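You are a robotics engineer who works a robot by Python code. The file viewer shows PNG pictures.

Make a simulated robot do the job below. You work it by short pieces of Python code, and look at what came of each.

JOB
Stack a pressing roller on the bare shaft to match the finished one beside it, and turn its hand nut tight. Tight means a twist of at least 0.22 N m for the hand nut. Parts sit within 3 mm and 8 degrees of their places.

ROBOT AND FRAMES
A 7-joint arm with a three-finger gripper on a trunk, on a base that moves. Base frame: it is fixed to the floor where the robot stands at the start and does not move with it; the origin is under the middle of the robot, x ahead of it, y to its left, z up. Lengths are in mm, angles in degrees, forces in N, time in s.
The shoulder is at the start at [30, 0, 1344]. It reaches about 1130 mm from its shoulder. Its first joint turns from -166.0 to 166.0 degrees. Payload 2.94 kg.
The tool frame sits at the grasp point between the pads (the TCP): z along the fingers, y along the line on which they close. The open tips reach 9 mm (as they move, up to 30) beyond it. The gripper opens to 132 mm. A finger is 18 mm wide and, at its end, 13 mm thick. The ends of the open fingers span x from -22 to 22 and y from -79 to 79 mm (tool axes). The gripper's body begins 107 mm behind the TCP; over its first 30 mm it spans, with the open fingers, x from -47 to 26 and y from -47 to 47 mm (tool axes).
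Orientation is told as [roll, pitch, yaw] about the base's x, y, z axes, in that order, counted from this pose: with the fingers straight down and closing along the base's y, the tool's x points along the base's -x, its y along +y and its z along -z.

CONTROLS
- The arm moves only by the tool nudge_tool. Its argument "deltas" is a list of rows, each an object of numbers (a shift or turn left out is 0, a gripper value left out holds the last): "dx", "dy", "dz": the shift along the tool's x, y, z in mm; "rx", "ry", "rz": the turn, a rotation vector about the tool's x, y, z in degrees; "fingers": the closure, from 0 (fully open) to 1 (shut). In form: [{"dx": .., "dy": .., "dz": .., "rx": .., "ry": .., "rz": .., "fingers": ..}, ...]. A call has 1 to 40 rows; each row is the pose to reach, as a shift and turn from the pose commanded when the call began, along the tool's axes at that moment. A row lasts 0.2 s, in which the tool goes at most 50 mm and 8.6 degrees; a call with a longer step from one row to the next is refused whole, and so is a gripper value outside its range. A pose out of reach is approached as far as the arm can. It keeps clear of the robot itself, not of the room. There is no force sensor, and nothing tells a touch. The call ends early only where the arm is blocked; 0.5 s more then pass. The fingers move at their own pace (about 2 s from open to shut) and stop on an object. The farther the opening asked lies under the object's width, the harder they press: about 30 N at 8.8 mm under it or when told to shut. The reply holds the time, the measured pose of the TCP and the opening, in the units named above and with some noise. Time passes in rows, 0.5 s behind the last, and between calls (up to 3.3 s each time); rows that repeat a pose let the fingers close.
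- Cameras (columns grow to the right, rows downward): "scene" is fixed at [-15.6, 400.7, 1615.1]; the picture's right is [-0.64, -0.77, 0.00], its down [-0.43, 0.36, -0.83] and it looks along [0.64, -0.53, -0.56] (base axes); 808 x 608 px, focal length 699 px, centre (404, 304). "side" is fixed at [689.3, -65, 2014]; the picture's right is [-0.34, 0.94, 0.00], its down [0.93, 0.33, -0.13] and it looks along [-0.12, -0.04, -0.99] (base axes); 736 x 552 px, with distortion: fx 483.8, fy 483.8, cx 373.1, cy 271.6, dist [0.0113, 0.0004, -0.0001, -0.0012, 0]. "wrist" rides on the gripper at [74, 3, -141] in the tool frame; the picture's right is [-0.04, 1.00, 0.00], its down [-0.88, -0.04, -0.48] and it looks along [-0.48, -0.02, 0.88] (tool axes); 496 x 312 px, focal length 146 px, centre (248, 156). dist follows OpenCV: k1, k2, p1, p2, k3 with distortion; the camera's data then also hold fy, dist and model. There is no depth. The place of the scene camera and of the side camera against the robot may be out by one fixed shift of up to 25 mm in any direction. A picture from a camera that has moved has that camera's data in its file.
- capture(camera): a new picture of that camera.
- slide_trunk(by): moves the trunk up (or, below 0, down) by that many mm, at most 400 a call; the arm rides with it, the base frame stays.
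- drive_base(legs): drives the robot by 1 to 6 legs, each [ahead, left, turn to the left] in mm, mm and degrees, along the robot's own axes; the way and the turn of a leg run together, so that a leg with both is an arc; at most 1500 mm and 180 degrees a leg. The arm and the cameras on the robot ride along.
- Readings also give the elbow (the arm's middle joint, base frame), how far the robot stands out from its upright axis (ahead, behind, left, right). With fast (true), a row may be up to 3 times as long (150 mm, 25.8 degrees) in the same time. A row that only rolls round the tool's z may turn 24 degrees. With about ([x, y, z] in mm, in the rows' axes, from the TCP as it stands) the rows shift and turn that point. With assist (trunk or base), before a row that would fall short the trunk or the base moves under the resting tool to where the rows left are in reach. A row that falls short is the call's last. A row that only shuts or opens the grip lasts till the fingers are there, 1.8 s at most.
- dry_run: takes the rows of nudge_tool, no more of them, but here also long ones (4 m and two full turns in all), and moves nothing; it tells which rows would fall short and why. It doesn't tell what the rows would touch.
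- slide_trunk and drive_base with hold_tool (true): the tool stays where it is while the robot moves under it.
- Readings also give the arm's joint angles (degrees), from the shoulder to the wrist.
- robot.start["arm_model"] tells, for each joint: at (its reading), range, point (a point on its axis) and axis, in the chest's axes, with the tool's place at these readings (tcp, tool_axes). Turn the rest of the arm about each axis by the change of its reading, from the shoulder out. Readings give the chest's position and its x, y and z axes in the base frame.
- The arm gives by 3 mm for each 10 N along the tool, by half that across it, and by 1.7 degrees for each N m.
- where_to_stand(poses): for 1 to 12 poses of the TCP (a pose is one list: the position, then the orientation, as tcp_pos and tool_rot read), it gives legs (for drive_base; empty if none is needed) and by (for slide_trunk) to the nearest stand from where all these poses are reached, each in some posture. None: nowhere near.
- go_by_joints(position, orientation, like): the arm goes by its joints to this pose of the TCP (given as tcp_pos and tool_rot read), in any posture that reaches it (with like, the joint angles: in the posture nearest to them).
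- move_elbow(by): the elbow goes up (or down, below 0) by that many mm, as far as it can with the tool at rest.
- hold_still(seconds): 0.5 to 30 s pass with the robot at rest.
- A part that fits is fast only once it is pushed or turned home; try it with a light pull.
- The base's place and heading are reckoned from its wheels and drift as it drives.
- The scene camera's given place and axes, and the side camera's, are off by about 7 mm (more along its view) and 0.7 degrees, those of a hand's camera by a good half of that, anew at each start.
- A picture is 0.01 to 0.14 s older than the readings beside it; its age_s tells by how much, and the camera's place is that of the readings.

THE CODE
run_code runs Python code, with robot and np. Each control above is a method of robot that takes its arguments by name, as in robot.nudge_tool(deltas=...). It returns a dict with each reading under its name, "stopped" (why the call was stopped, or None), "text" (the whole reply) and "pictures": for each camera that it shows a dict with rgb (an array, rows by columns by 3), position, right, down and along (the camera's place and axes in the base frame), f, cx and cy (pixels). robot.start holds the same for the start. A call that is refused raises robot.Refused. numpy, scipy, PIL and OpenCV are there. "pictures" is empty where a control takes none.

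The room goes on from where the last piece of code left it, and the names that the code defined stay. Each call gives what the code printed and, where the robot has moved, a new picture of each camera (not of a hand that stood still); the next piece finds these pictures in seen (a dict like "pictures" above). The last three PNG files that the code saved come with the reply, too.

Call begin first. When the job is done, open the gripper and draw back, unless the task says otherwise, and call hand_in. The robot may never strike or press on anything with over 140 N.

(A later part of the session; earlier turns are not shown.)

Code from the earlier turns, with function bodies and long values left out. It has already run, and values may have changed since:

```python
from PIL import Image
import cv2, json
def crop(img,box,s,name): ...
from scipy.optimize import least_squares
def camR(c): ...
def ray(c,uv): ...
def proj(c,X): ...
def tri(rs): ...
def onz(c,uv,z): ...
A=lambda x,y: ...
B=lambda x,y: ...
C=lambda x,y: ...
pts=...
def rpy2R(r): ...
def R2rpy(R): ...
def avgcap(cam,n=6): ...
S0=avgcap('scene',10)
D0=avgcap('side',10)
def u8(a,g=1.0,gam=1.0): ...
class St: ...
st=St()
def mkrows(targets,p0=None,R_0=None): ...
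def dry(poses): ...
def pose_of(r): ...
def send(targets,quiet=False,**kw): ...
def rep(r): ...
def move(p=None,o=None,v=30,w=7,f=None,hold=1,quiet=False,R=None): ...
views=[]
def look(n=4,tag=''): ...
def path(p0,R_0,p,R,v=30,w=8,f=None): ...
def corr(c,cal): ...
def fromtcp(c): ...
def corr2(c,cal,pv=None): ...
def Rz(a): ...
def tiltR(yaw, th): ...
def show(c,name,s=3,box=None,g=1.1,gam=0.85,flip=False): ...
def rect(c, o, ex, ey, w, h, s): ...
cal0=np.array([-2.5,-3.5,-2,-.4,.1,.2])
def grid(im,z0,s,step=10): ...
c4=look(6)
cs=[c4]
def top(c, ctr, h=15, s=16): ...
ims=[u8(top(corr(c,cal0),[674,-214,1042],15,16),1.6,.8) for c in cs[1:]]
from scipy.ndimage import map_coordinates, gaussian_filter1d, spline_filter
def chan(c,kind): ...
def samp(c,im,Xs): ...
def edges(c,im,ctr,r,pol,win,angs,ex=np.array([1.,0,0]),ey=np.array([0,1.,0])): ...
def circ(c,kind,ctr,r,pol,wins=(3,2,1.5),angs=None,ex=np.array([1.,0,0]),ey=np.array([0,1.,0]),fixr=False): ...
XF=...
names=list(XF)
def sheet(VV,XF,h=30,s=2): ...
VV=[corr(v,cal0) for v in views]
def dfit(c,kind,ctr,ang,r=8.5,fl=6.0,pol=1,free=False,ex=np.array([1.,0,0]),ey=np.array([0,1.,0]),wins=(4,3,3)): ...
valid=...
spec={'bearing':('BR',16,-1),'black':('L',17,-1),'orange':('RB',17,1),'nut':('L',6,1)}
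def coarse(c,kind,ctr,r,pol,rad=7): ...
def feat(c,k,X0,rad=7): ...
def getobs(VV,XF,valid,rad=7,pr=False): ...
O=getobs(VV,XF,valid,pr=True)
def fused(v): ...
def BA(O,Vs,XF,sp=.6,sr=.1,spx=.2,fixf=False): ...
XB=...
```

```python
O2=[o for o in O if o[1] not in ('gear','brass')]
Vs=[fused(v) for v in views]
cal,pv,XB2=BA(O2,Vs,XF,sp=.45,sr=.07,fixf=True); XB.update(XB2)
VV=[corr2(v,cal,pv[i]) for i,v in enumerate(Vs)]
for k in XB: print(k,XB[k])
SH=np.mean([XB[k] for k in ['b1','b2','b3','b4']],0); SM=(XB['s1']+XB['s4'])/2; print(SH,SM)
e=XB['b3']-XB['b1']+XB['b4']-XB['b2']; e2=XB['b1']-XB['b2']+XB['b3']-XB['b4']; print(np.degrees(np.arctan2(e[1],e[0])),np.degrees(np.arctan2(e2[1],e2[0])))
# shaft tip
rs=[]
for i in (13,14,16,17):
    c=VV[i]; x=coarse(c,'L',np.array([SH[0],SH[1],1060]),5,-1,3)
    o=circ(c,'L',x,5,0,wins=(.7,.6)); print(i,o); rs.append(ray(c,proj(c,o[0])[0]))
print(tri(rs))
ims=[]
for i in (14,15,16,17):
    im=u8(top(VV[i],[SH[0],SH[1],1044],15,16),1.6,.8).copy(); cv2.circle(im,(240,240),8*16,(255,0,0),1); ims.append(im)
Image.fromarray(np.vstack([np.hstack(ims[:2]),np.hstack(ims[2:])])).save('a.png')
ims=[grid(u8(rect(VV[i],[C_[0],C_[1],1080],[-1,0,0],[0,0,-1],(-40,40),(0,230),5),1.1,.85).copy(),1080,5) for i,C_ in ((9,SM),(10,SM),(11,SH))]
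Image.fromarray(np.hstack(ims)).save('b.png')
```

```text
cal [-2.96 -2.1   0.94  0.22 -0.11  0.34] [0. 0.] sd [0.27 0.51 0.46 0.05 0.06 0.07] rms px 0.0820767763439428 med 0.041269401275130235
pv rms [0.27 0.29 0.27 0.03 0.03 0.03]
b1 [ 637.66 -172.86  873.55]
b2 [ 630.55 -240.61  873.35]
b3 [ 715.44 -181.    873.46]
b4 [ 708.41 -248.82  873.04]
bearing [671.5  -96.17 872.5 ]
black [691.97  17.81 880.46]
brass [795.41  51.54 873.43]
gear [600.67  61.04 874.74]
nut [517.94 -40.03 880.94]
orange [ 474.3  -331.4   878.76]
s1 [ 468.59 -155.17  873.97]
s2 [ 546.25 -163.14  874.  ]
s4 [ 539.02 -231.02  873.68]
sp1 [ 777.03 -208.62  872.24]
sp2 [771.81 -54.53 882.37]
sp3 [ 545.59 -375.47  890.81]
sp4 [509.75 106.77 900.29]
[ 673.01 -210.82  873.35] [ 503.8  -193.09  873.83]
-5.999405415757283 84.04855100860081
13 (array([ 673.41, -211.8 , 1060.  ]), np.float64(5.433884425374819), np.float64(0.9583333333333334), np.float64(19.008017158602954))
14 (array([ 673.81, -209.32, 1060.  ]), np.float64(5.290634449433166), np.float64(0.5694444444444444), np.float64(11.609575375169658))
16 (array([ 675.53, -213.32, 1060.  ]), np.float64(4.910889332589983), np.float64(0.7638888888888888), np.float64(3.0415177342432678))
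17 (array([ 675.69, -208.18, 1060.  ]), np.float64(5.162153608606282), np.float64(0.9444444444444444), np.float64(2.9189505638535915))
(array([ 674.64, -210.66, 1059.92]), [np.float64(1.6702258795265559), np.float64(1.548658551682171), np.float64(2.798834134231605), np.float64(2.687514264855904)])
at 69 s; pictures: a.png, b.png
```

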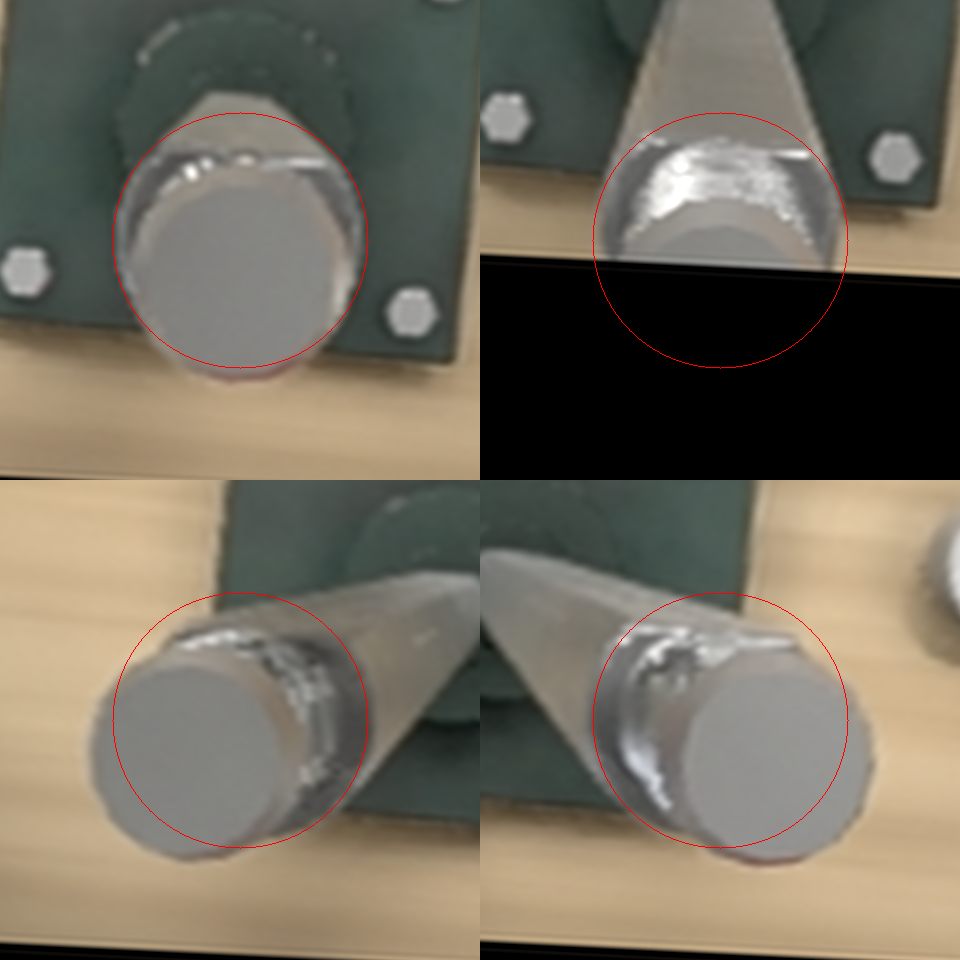

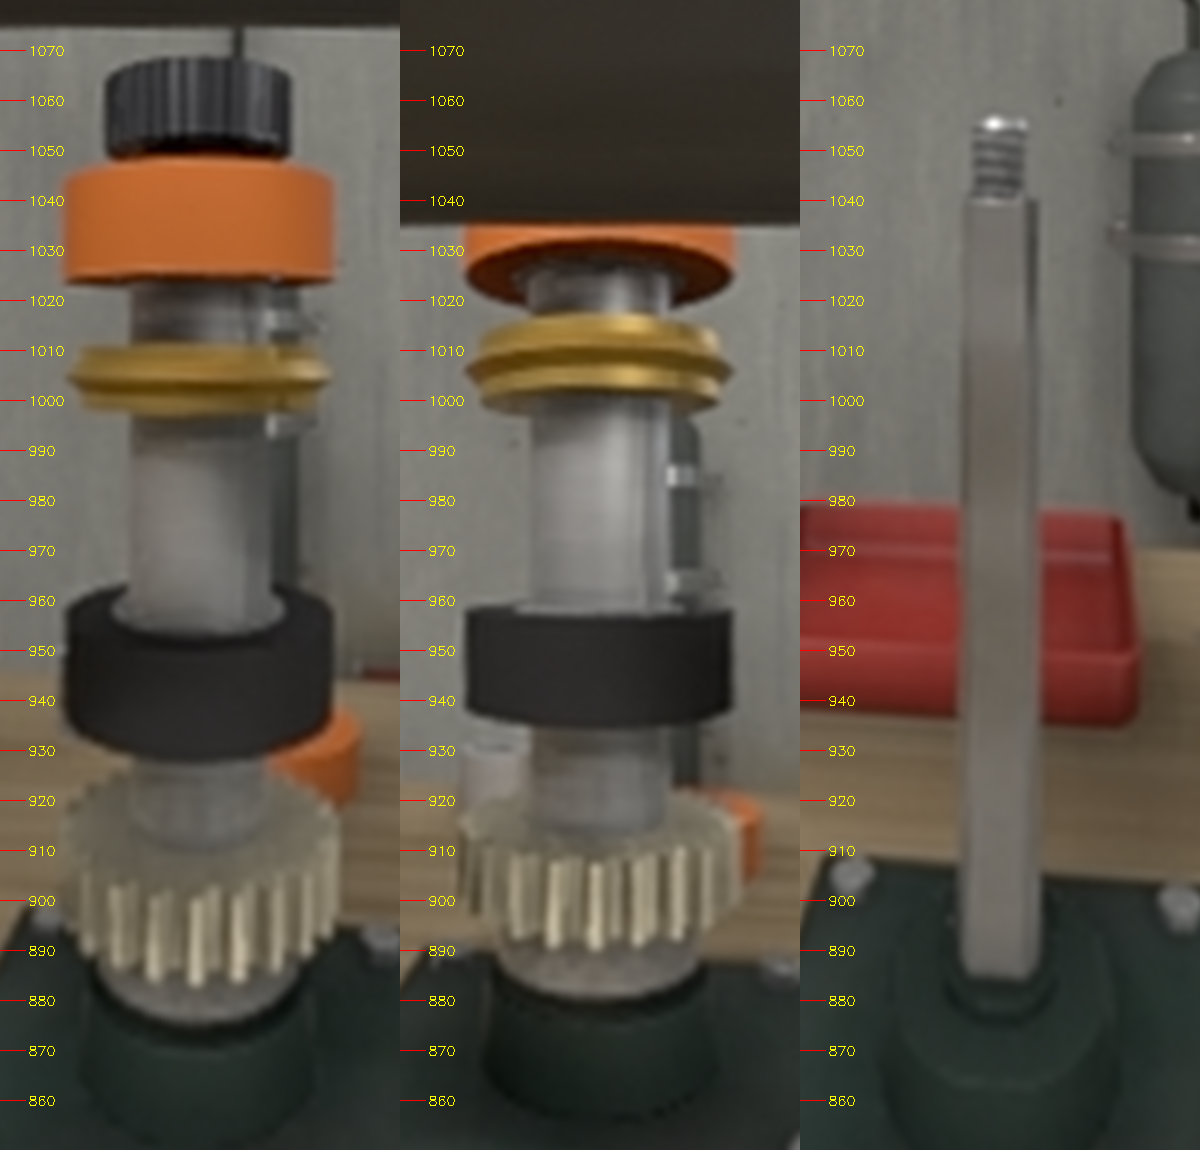

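```python
move([640,-60,1000],v=20); move([600,-20,1000],[0,0,-42])
def fixcam(c,ks,c0=None,rad=7):
    x=np.zeros(6) if c0 is None else c0
    return x
ptsS={'orange':A(850,700),'sp3':A(778,514),'nut':B(973,745),'sp4':B(556,970),'gear':B(514,764),'black':B(465,513),'brass':B(202,411),'sp2':B(516,291),'bearing':B(800,411),'sp1':B(868,136),'b1':A(147,665),'b2':A(313,595),'b3':A(17,545),'s1':A(481,973),'s2':A(319,824)}
ptsD={k:v[1] for k,v in pts.items() if k in XB}
def pnp(c,d,x0=np.zeros(6)):
    f=lambda x:np.r_[np.concatenate([proj(corr(c,x),XB[k])[0]-uv for k,uv in d.items()])/.2,x[:3]/25,x[3:]/.7]
    s=least_squares(f,x0,loss='soft_l1',x_scale='jac'); print(s.x,np.std(s.fun[:-6])*.2); return s.x
xs=pnp(S0,ptsS); xd=pnp(D0,ptsD)
for nm,c,x in (('S',S0,xs),('D',D0,xd)):
    cc=corr(c,x); d={}
    for k in 'bearing black orange sp1 sp2 sp3 sp4 nut b1 b2 b3 s1 s2'.split():
        o=feat(cc,k,XB[k],2.1)
        if o is not None and o[2]>.6: d[k]=proj(cc,o[0])[0]
    x=pnp(c,d,x); print({k:(onz(corr(c,x),uv,XB[k][2])-XB[k])[:2] for k,uv in d.items()})
    if nm=='S': xs=x
    else: xd=x
def scene(n=4): return corr(avgcap('scene',n),xs)
def side(n=4): return corr(avgcap('side',n),xd)
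FS=[]
for f in (0,.3,.5,.6,.7,.8,.9):
    r=move(f=f,hold=3); c=look(3); s=scene(3); FS.append((f,c,s))
ims=[]
for f,c,s in FS:
    im=u8(rect(s,c['tcp'],-c['Rt'][:,1],[0,0,-1],(-90,90),(-120,50),2.5),1.3,.8).copy()
    cv2.line(im,(0,300),(450,300),(255,0,0),1); cv2.putText(im,f"{f} {c['gap']}",(5,20),0,.6,(255,255,0),1); ims.append(im)
ims.append(ims[0]*0)
Image.fromarray(np.vstack([np.hstack(ims[:4]),np.hstack(ims[4:])])).save('a.png')
```

```text
t 70.3 tcp [ 641.4  -57.9 1000.9] rot [-0.2, 0.0, 89.8] gap 132.1 err [1.4 2.1 0.9] [-0.  -0.2 -0.2]
t 75.1 tcp [ 599.2  -18.2 1002.1] rot [0.2, 0.1, -41.9] gap 132.1 err [-0.8  1.8  2.1] [ 0.22 -0.06  0.1 ]
[ -7.3   16.58 -10.48  -0.22  -0.68  -0.03] 0.32739943063697247
[23.13  4.21  8.05  0.59 -0.61  0.27] 0.15001894161976487
[-8.82 18.69 -9.79 -0.1  -0.62 -0.09] 0.23177660603545602
{'bearing': array([-0.01, -0.21]), 'black': array([0.04, 0.08]), 'orange': array([1.46, 0.13]), 'sp1': array([-0.05, -0.07]), 'sp2': array([ 0.29, -0.18]), 'sp3': array([ 0.06, -0.03]), 'sp4': array([0.51, 0.03]), 'nut': array([-0.75,  0.05]), 'b1': array([ 0.21, -0.13]), 'b2': array([ 0.51, -0.52]), 'b3': array([-0.53,  0.21]), 's1': array([-0.26,  0.09]), 's2': array([-0.69,  0.11])}
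[13.28 -3.    8.45  0.25 -0.14  0.22] 0.07440520819292
{'bearing': array([ 0.15, -0.08]), 'black': array([-0.05, -0.06]), 'orange': array([0.47, 0.36]), 'sp1': array([-0.14,  0.14]), 'sp2': array([-0.06, -0.02]), 'sp3': array([-0.04, -0.31]), 'sp4': array([0.  , 0.22]), 'nut': array([ 0.05, -0.13]), 'b1': array([-0.19, -0.17]), 'b2': array([ 0.01, -0.33]), 'b3': array([ 0.04, -0.18]), 's1': array([-0.13, -0.07]), 's2': array([ 0.02, -0.28])}
t 76.0 tcp [ 599.1  -18.2 1002.1] rot [0.2, 0.1, -41.9] gap 132.1 err [-0.9  1.8  2.1] [ 0.22 -0.06  0.1 ]
t 78.3 tcp [ 598.8  -18.5 1001.8] rot [0.1, 0.1, -41.9] gap 92.1 err [-1.2  1.5  1.8] [0.14 0.01 0.1 ]
t 80.4 tcp [ 599.3  -18.5 1002.2] rot [0.0, 0.2, -41.9] gap 66.1 err [-0.7  1.5  2.2] [0.13 0.15 0.1 ]
t 82.3 tcp [ 600.   -19.  1001.5] rot [-0.1, 0.2, -41.9] gap 53.0 err [0.  1.  1.5] [0.06 0.22 0.1 ]
t 84.5 tcp [ 599.4  -19.  1001.8] rot [-0.1, 0.2, -41.9] gap 40.1 err [-0.6  1.   1.8] [0.06 0.22 0.1 ]
t 86.3 tcp [ 599.   -18.4 1001.6] rot [-0.1, 0.2, -41.9] gap 26.1 err [-1.   1.6  1.6] [0.06 0.22 0.1 ]
t 88.4 tcp [ 599.9  -18.7 1001.2] rot [-0.2, 0.2, -41.9] gap 12.7 err [-0.1  1.3  1.2] [-0.02  0.28  0.1 ]
at 89 s; pictures: scene, wrist, side, a.png
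```

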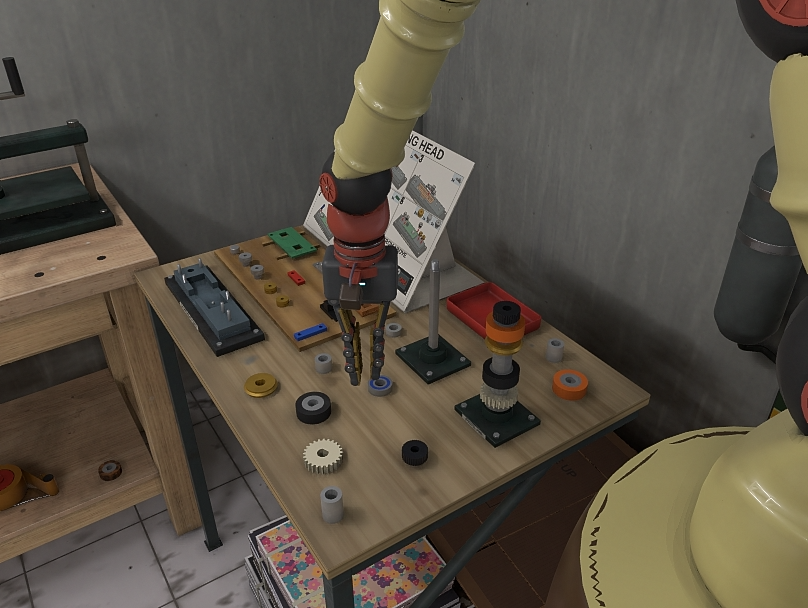

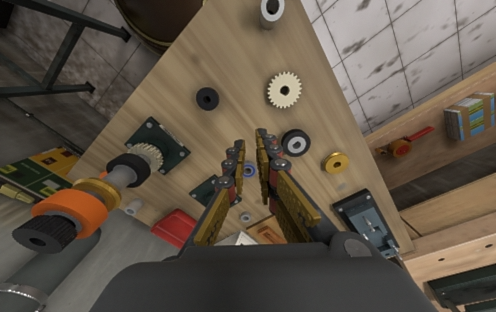

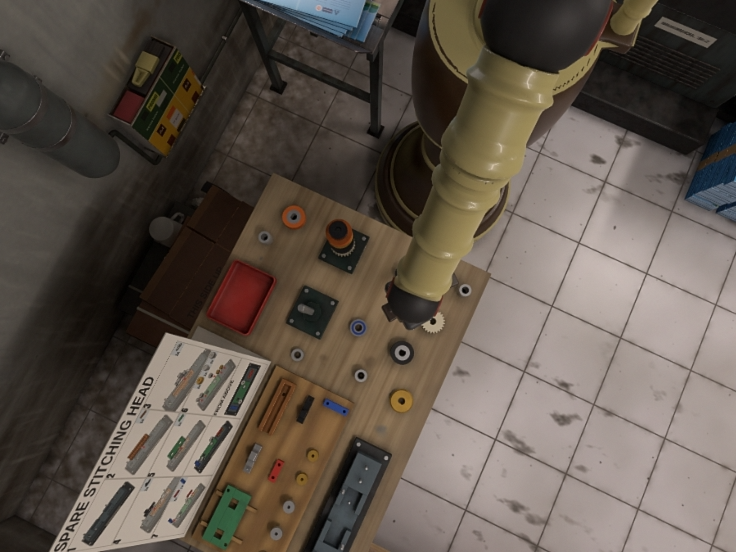

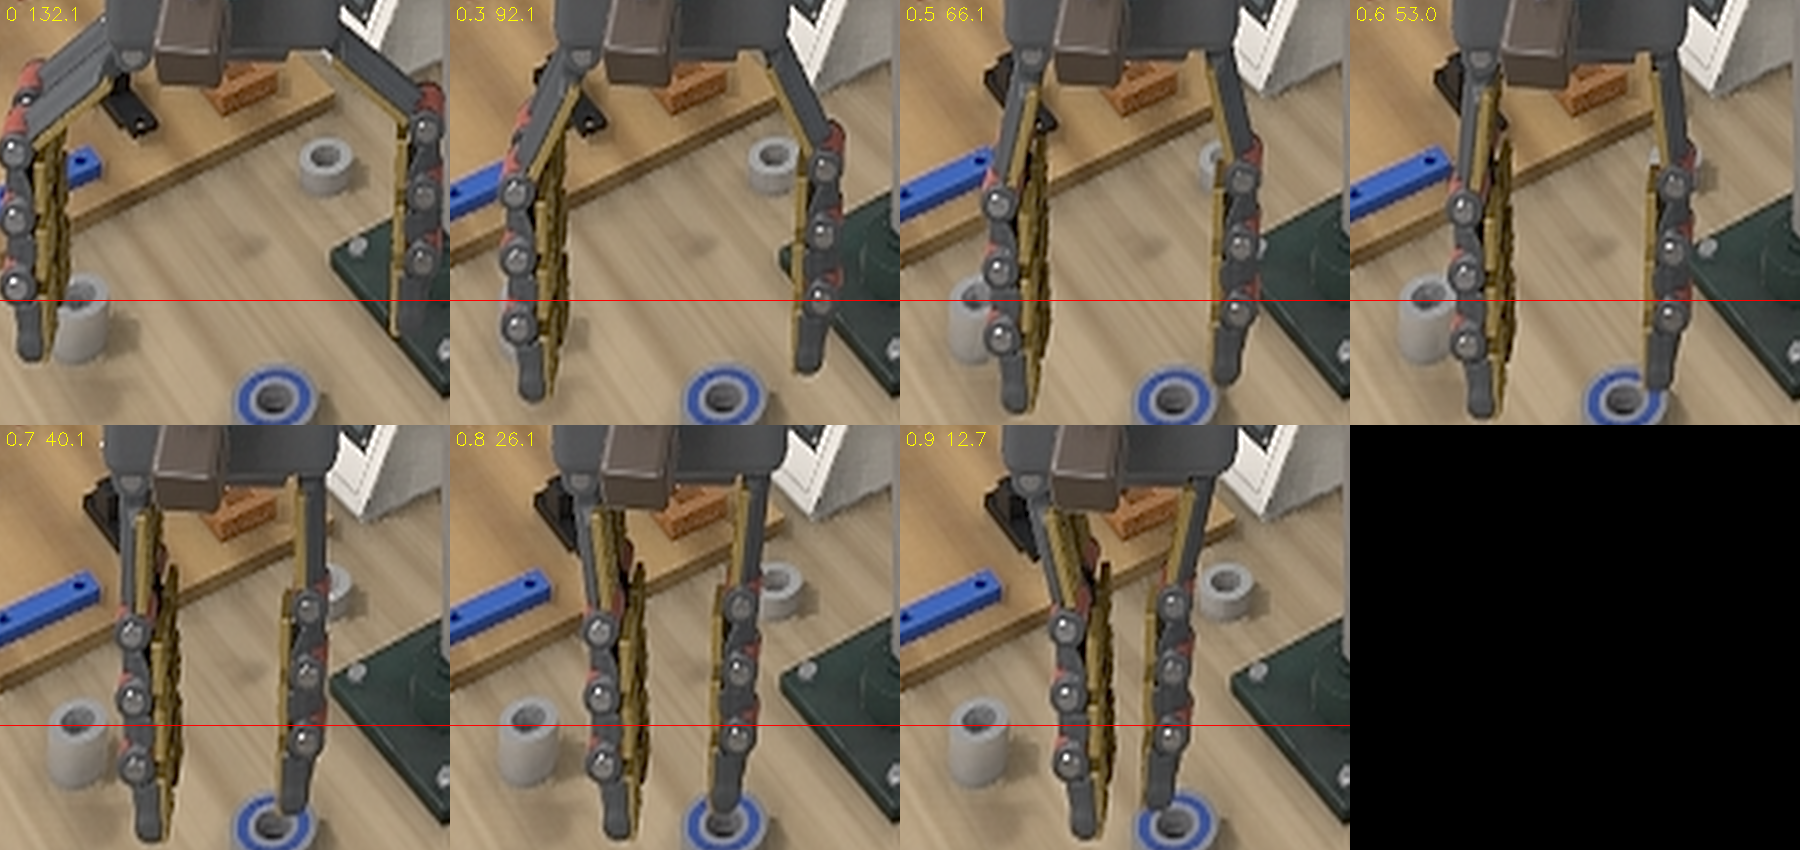

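```python
def lookc(n=4,tag=''):
    c=look(n,tag); d=corr2(fused(c),cal); d['raw']=c; return d
move(f=0,hold=2)
CL={k:[] for k in ('gear','black','brass','orange')}
def over(k,yaw,off,z=920):
    R=rpy2R([0,0,yaw]); p=np.array([XB[k][0],XB[k][1],z])-R[:,0]*off
    return p,R
for k,yaw,off in [('gear',0,74),('gear',0,100),('black',0,100),('black',0,74),('brass',90,74),('brass',90,100),('black',90,100),('black',90,74),('gear',90,74),('gear',90,100)]:
    p,R=over(k,yaw,off)
    if np.abs(st.R-R).max()>.01: move([st.p[0],st.p[1],960],quiet=True); move([p[0],p[1],960],R=R,quiet=True)
    if st.p[2]>950: move([p[0],p[1],st.p[2]],quiet=True)
    move(p,R=R,v=20); CL[k].append(lookc(5,k))
move([st.p[0],st.p[1],1000])
rows=[]
for k in ('gear','black','brass'):
    ims=[u8(top(c,XB[k],30,7),1,1) for c in CL[k]]; ims+=[ims[0]*0]*(4-len(ims)); rows.append(np.hstack(ims))
Image.fromarray(np.vstack(rows)).save('a.png')
```

```text
t 91.3 tcp [ 599.4  -18.4 1001. ] rot [-0.2, -0.1, -41.9] gap 131.5 err [-0.6  1.6  1. ] [-0.22  0.06  0.1 ]
t 95.9 tcp [673.6  62.8 923. ] rot [0.1, 0.0, -0.1] gap 131.5 err [-1.07  1.76  3.  ] [ 0.1 -0.  -0.1]
t 97.3 tcp [698.8  62.8 921.7] rot [0.1, 0.1, -0.1] gap 131.5 err [-1.87  1.76  1.7 ] [ 0.1  0.1 -0.1]
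t 99.7 tcp [789.6  19.  922.9] rot [0.1, 0.1, -0.1] gap 131.5 err [-2.37  1.19  2.9 ] [ 0.1  0.1 -0.1]
t 101.3 tcp [765.5  21.4 922. ] rot [0.1, 0.0, -0.1] gap 131.5 err [-0.47  3.59  2.  ] [ 0.1 -0.  -0.1]
t 108.1 tcp [794.  126.3 921.3] rot [0.2, 0.0, 89.9] gap 131.5 err [-1.41  0.76  1.3 ] [ 0.   0.2 -0.1]
t 109.6 tcp [793.1 153.4 920.2] rot [0.2, 0.1, 89.9] gap 131.5 err [-2.31  1.86  0.2 ] [-0.1  0.2 -0.1]
t 111.9 tcp [690.3 120.2 921.6] rot [0.2, 0.0, 89.9] gap 131.5 err [-1.67  2.39  1.6 ] [ 0.   0.2 -0.1]
t 113.1 tcp [689.1  93.  922.7] rot [0.2, -0.1, 89.9] gap 131.5 err [-2.87  1.19  2.7 ] [ 0.1  0.2 -0.1]
t 115.4 tcp [599.3 136.7 921.1] rot [0.1, 0.0, 89.9] gap 131.5 err [-1.37  1.66  1.1 ] [ 0.   0.1 -0.1]
t 117.0 tcp [599.7 162.1 922.4] rot [0.2, 0.0, 89.9] gap 131.5 err [-0.97  1.06  2.4 ] [ 0.   0.2 -0.1]
t 118.8 tcp [ 598.6  162.5 1000.2] rot [0.2, 0.0, 89.9] gap 131.5 err [-2.07  1.46  0.2 ] [ 0.   0.2 -0.1]
at 119 s; pictures: scene, wrist, side, a.png
```

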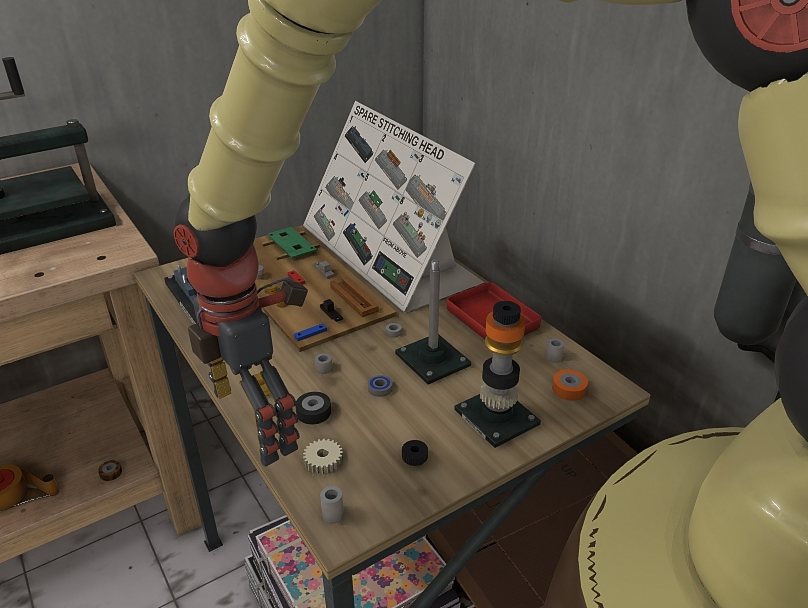

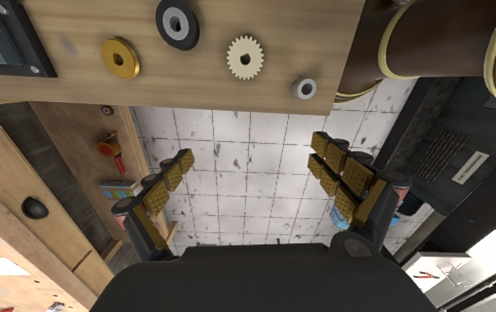

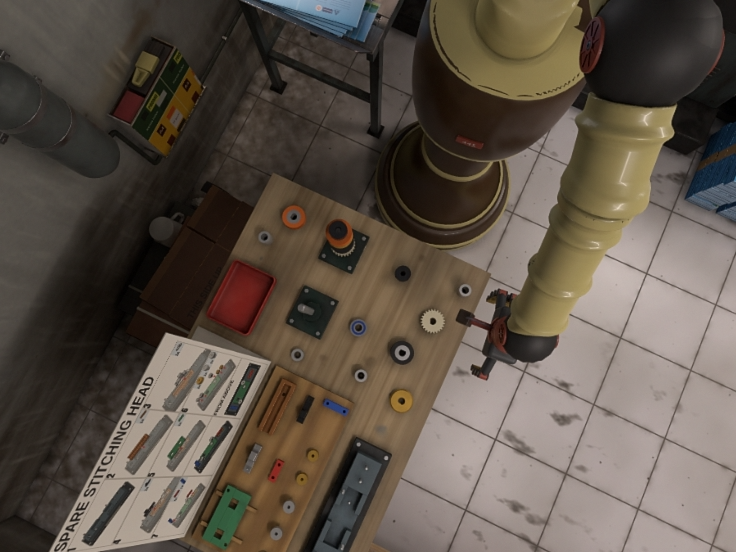

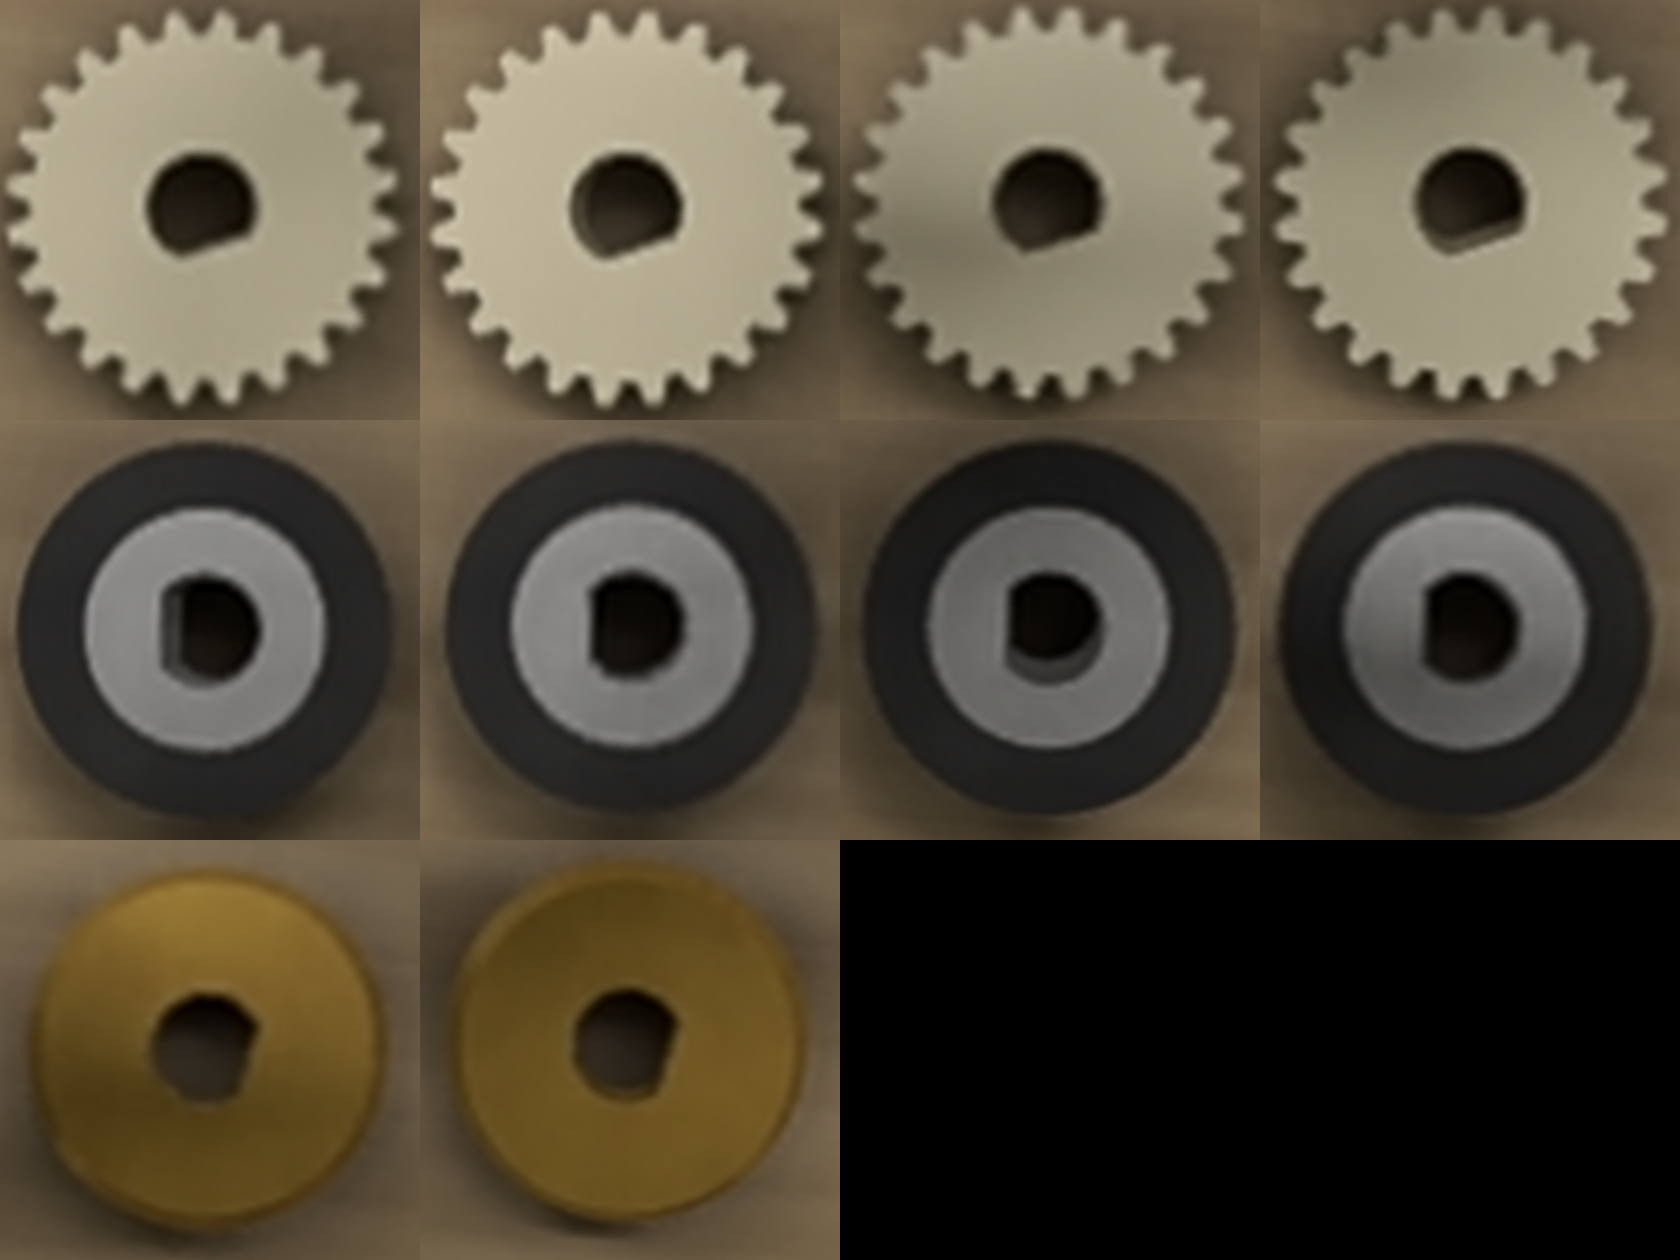

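```python
def teeth(c,ctr,r=26,ex=np.array([1.,0,0]),ey=np.array([0,1.,0]),mask=None):
    a=np.radians(np.arange(0,360,.5)); v=samp(c,chan(c,'L'),ctr+r*(np.cos(a)[:,None]*ex+np.sin(a)[:,None]*ey))
    v=v-gaussian_filter1d(v,20,mode='wrap')
    if mask is not None: v=v*mask(np.degrees(a))
    return (np.degrees(np.angle((v*np.exp(24j*a)).sum()))/24)%15
for k,a0 in (('gear',-70),('black',180),('brass',-15)):
    for c in CL[k]:
        o=dfit(c,'RB' if k=='brass' else 'L',XB[k],a0,r=8,fl=5.7,free=True,wins=(3,2.5,2.5)); print(k,o[0],np.array(o[1:]),teeth(c,o[0]) if k=='gear' else '')
for c in CL['black']: print(circ(c,'L',XB['black'],17.3,-1),circ(c,'L',XB['black'],27,1)[:2])
for c in CL['brass']: print(circ(c,'B',XB['brass']-[0,0,6],26,1))
```

```text
gear [599.46  61.38 874.74] [-71.97   7.82   5.81   1.  ] 8.341638326450173
gear [600.05  61.15 874.74] [-70.38   8.02   5.97   1.  ] 8.394832247080675
gear [600.36  62.04 874.74] [-72.61   7.78   5.95   1.  ] 8.390610470268182
gear [600.71  61.87 874.74] [-71.01   7.97   6.17   1.  ] 8.35608485721447
black [691.08  17.71 880.46] [-178.87    8.05    6.21    1.  ] 
black [692.15  18.47 880.46] [179.02   7.67   5.8    1.  ] 
black [691.79  17.9  880.46] [176.92   8.06   5.98   0.98] 
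black [691.31  18.09 880.46] [177.79   7.83   5.91   1.  ] 
brass [794.86  51.49 873.43] [-19.07   7.58   6.15   1.  ] 
brass [794.81  52.47 873.43] [-16.69   7.36   6.22   0.98] 
(array([691.21,  17.84, 880.46]), np.float64(17.200728403342325), np.float64(1.0), np.float64(68.73705620943205)) (array([691.28,  17.77, 880.46]), np.float64(26.869224158687622))
(array([692.2 ,  18.35, 880.46]), np.float64(17.148345525791346), np.float64(1.0), np.float64(59.510285891361406)) (array([692.16,  18.29, 880.46]), np.float64(26.64308565987767))
(array([691.81,  18.13, 880.46]), np.float64(17.184088733977678), np.float64(1.0), np.float64(55.28982772241899)) (array([691.81,  18.11, 880.46]), np.float64(26.76288560043912))
(array([691.29,  18.09, 880.46]), np.float64(17.246737324137786), np.float64(1.0), np.float64(52.572260226864984)) (array([691.3 ,  18.  , 880.46]), np.float64(26.786504240276823))
(array([795.14,  51.91, 867.43]), np.float64(26.556242706534526), np.float64(0.8611111111111112), np.float64(15.05112327821876))
(array([794.43,  52.01, 867.43]), np.float64(27.08253935692347), np.float64(0.7083333333333334), np.float64(11.0049129218251))
at 119 s; pictures: none, as the robot has not moved
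```

```python
XB['gear']=np.array([600.2,61.4,875.3]); XB['brass']=np.array([794.9,51.9,873.4]); XB['black']=np.array([691.8,18.0,880.5])
TZ=860.4
OFF=np.array([-1.2,1.2,1.8])
CT=corr2(fromtcp(dict(tcp=np.zeros(3),Rt=np.eye(3),f=146.1,cx=248.,cy=156.)),cal)
print(CT['position'],camR(CT))
def toolpose(c):
    Rt=camR(c).T@camR(CT); return c['position']-Rt@CT['position'],Rt
def intool(c):
    d=dict(CT); d['rgb']=c['rgb']; return d
ontable=set('bearing black sp1 sp2 sp3 sp4 nut orange b1 b2 b3 b4 s1 s2 s4'.split())
def localize(c,pr=True):
    d={}
    for k in ontable:
        q=(XB[k]-c['position'])@camR(c).T
        if q[2]<30: continue
        uv=proj(c,XB[k])[0]; m=spec[k][1]*146/q[2]+4
        if not(m<uv[0]<496-m and m<uv[1]<238-m): continue
        v=XB[k]-c['position']
        if -v[2]/np.linalg.norm(v)<.6: continue
        o=feat(c,k,XB[k],2.1)
        rn={'bearing':16.8,'black':17.5,'orange':17.3,'nut':5.6}.get(k,7.9 if k[:2]=='sp' else 4.8)
        if o is not None and o[2]>.88 and abs(o[1]-rn)<(.9 if rn>5 else .4) and np.linalg.norm(o[0]-XB[k])<3: d[k]=proj(c,o[0])[0]
    if not d: return c
    f=lambda x:np.r_[np.concatenate([proj(corr(c,x),XB[k])[0]-uv for k,uv in d.items()])/.1,x[:3]/.45,x[3:]/.07]
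    s=least_squares(f,np.zeros(6),loss='soft_l1')
    if pr: print(' loc',list(d),s.x,'rms',round(np.std(s.fun[:-6])*.1,2))
    return corr(c,s.x)
def go(p,yaw=None,**kw):
    return move(np.array(p,float)-OFF,None if yaw is None else [0,0,yaw],**kw)
def shift(d,**kw): return move(st.p+np.array(d,float),**kw)
def gapf(g): return float(np.clip(1-g/132.1,0,1))
def see(n=4):
    c=localize(lookc(n)); p,R=toolpose(c); print(' tool',p,R2rpy(R),'vs cmd',p-st.p,'gap',c['gap']); c['p'],c['R']=p,R; return c
go([640,0,1000],0,f=gapf(66)); go([671.5,-96.2,1000],-90); go([671.5,-96.2,925],v=20)
c=see(); o=feat(c,'bearing',XB['bearing'],3); print(o, c['R'].T@(o[0]-c['p'])); show(c,'a.png')
```

```text
[  75.52    0.41 -140.18] [[-0.05  1.   -0.  ]
 [-0.88 -0.04 -0.47]
 [-0.47 -0.02  0.88]]
t 122.3 tcp [ 641.1    0.3 1000.3] rot [0.0, 0.4, 0.0] gap 66.3 err [-0.1  1.5  2.1] [0.  0.4 0. ]
t 125.5 tcp [672.6 -98.  997.7] rot [0.0, -0.1, -90.1] gap 66.3 err [-0.1 -0.6 -0.5] [-0.1  0.  -0.1]
t 126.9 tcp [672.3 -96.  923.3] rot [0.1, -0.2, -90.0] gap 66.3 err [-0.4  1.4  0.1] [-0.2 -0.1  0. ]
 loc ['b3', 'sp2', 'bearing', 'black', 'b1', 'nut'] [-0.17  0.1  -0.02  0.04 -0.08 -0.03] rms 0.1
 tool [672.12 -95.92 923.54] [ -0.    -0.16 -90.06] vs cmd [-0.58  1.48  0.34] gap 66.3
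(array([671.4 , -96.08, 872.5 ]), np.float64(16.329068280239234), np.float64(1.0)) [-0.02 -0.71 51.04]
at 127 s; pictures: scene, wrist, side, a.png
```

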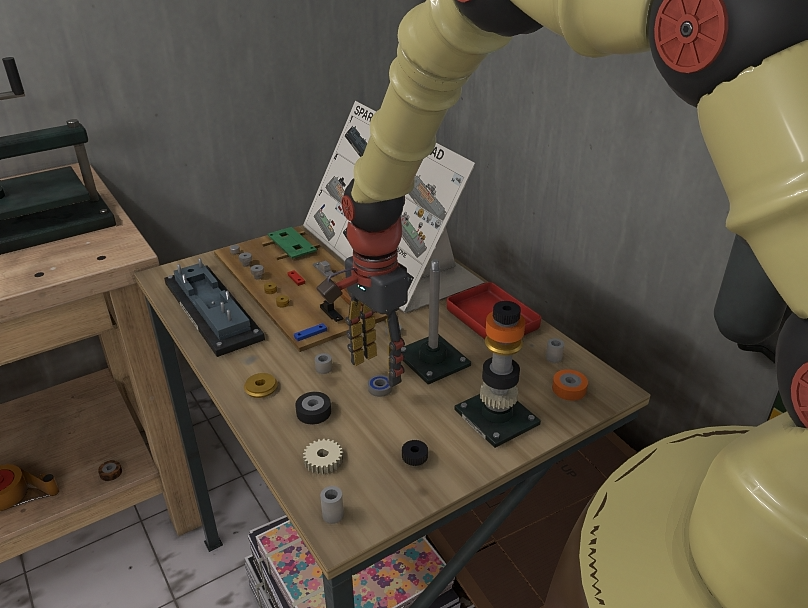

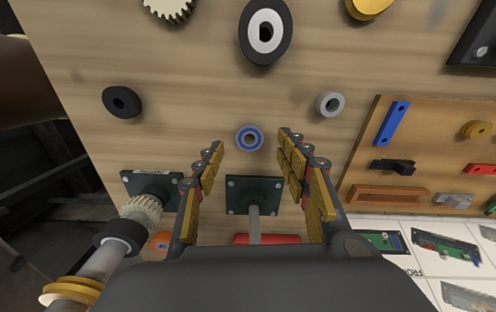

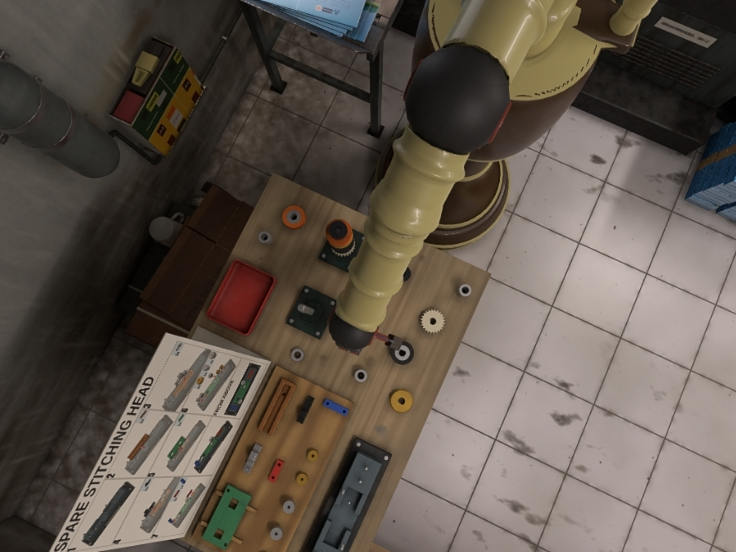

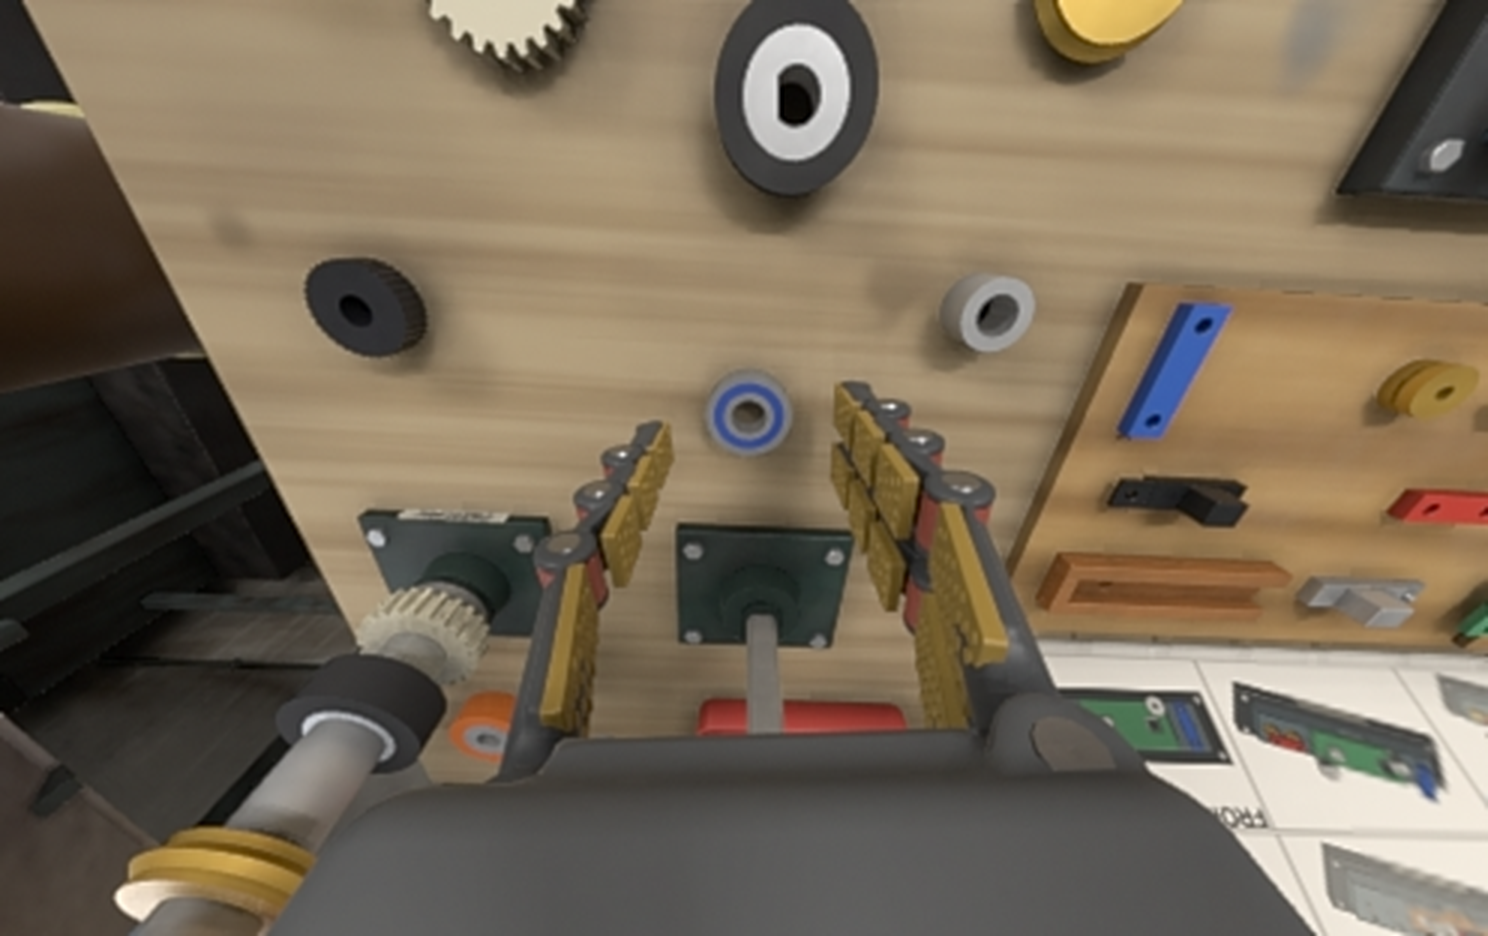

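```python
def servo(tgt,c=None,n=2,tol=.5,v=10,yaw=None):
    tgt=np.array(tgt,float)
    if c is None: c=see()
    for i in range(n):
        e=tgt-c['p']
        if np.abs(e).max()<tol: break
        shift(e,v=v,quiet=True); c=see()
    return c
c=servo([671.5,-96.2,897],c,n=1)
c=servo([671.5,-96.2,892.3],c,n=2)
o=feat(c,'bearing',XB['bearing'],3); print(o, c['R'].T@(o[0]-c['p']))
show(c,'a.png',8,(188,90,308,200)); s=scene(); show(s,'b.png',8,(330,320,430,420))
```

```text
loc ['s2', 'sp2', 'bearing', 'b1', 'nut'] [ 0.21 -0.06  0.13  0.09 -0.05  0.02] rms 0.07
 tool [670.28 -97.08 898.21] [ -0.02  -0.11 -90.11] vs cmd [-1.81  0.6   1.55] gap 66.3
 loc ['s2', 'sp2', 'bearing', 'nut'] [-0.23  0.36  0.1   0.04 -0.11  0.04] rms 0.07
 tool [671.71 -96.35 892.33] [  0.01  -0.14 -90.11] vs cmd [-1.6   0.45  1.59] gap 66.3
(array([671.42, -96.13, 872.5 ]), np.float64(16.200135483154607), np.float64(1.0)) [ 0.27 -0.29 19.83]
at 130 s; pictures: scene, wrist, side, a.png, b.png
```

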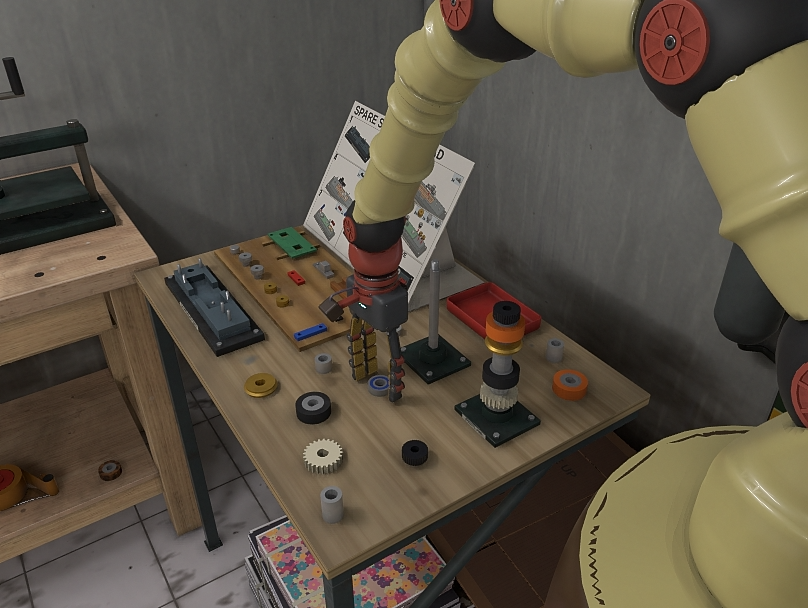

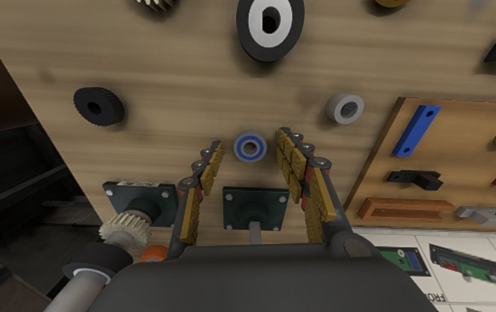

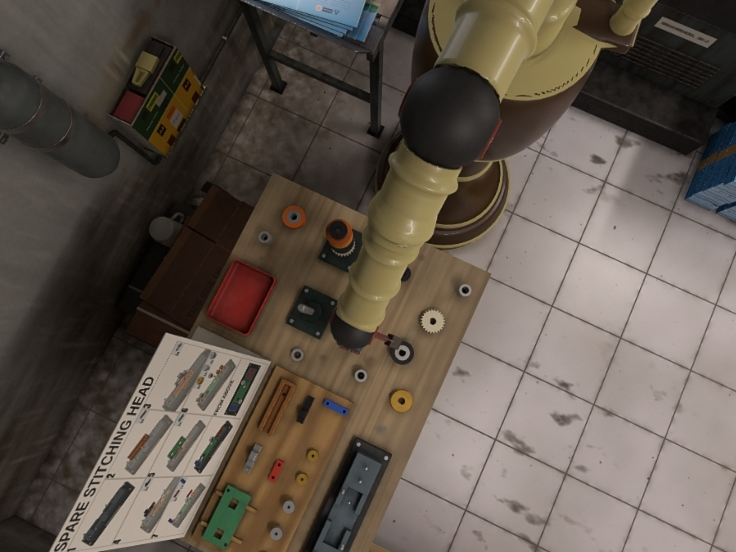

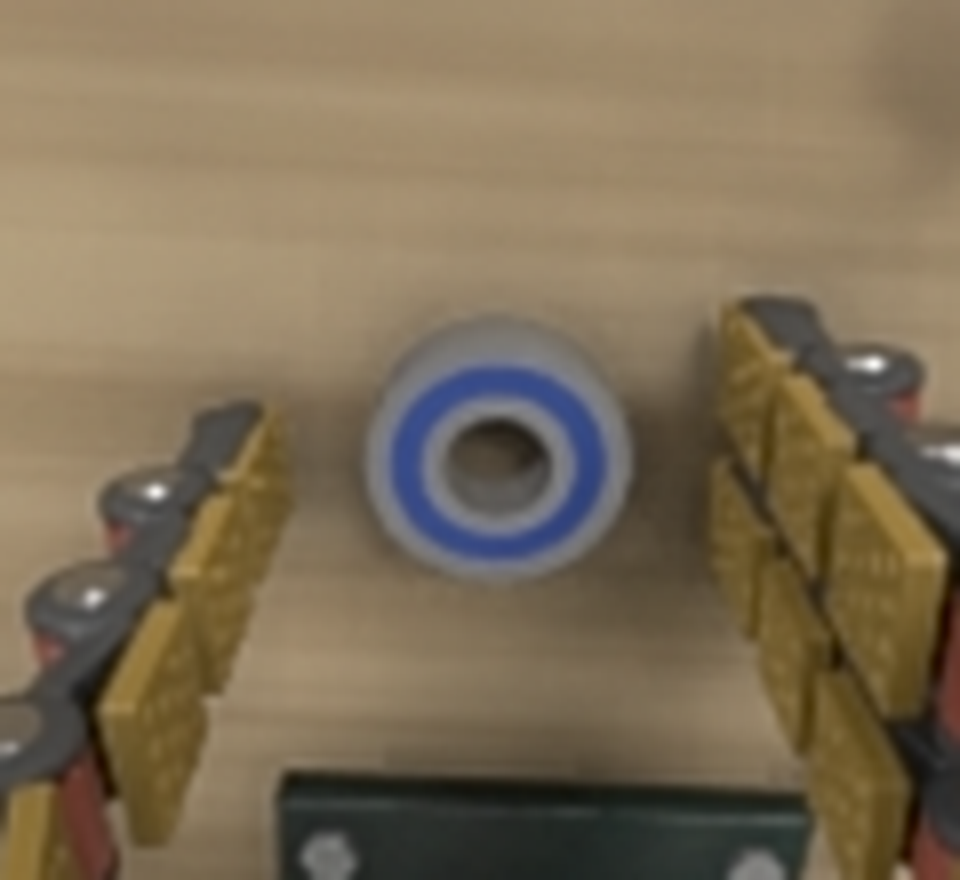

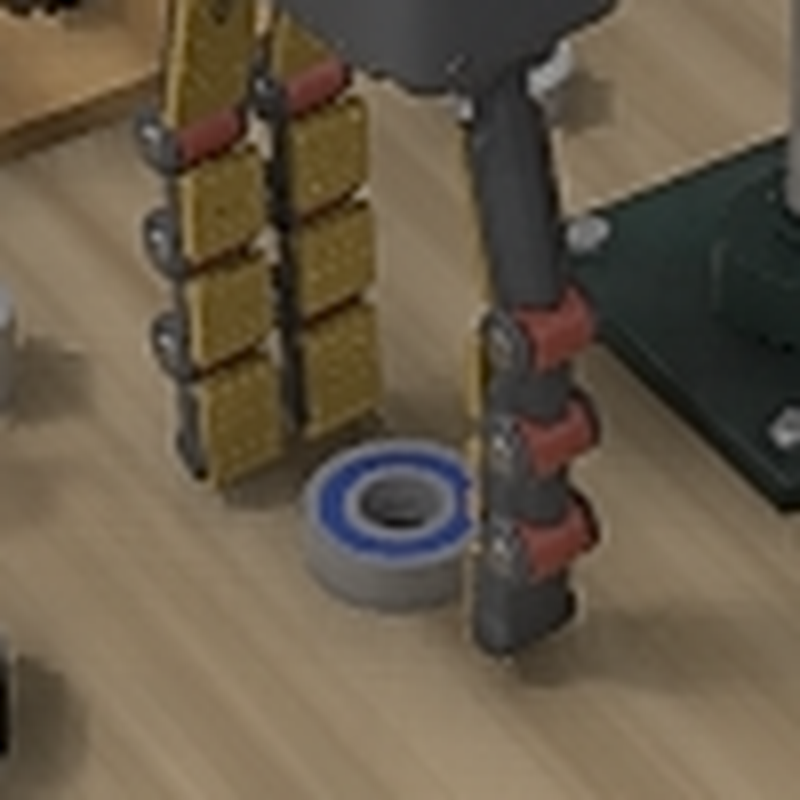

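```python
move(f=gapf(46),hold=1,quiet=True); move(f=gapf(32),hold=3)
ontable.discard('bearing')
c=see(); o=feat(c,'bearing',XB['bearing'],3); h=c['R'].T@(o[0]-c['p']); print(o,h)
shift([0,0,30],v=8); c=see()
def inhand(c,k,h):
    o=feat(intool(c),k,np.array(h,float),2.1); print(' inhand',o); return o[0]
h=inhand(c,'bearing',h)
show(c,'a.png',8,(188,90,308,200)); s=scene(); show(s,'b.png',8,(330,310,430,410))
```

```text
t 133.0 tcp [672.5 -97.4 891.4] rot [-0.1, -0.2, -90.0] gap 38.9 err [-0.81 -0.6   0.65] [-0.2  0.1 -0. ]
 loc ['s2', 'sp2', 'nut'] [-0.27 -0.28 -0.18  0.09 -0.05 -0.01] rms 0.07
 tool [671.72 -96.68 891.81] [ -0.14  -0.13 -90.09] vs cmd [-1.59  0.12  1.07] gap 38.9
(array([672.3 , -96.33, 872.5 ]), np.float64(16.176390150832006), np.float64(1.0)) [ 0.39  0.62 19.31]
t 134.9 tcp [672.9 -96.  922.4] rot [-0.1, -0.2, -90.0] gap 38.9 err [-0.41  0.8   1.65] [-0.2  0.1 -0. ]
 loc ['sp2', 'b2', 'black', 's4', 'b1', 'nut', 'b4'] [-0.78  0.21  0.08  0.   -0.06  0.01] rms 0.09
 tool [671.97 -96.08 922.92] [ -0.18  -0.24 -90.06] vs cmd [-1.34  0.72  2.17] gap 38.9
 inhand (array([ 0.36,  0.65, 19.31]), np.float64(16.21520506532786), np.float64(1.0))
at 135 s; pictures: scene, wrist, side, a.png, b.png
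```

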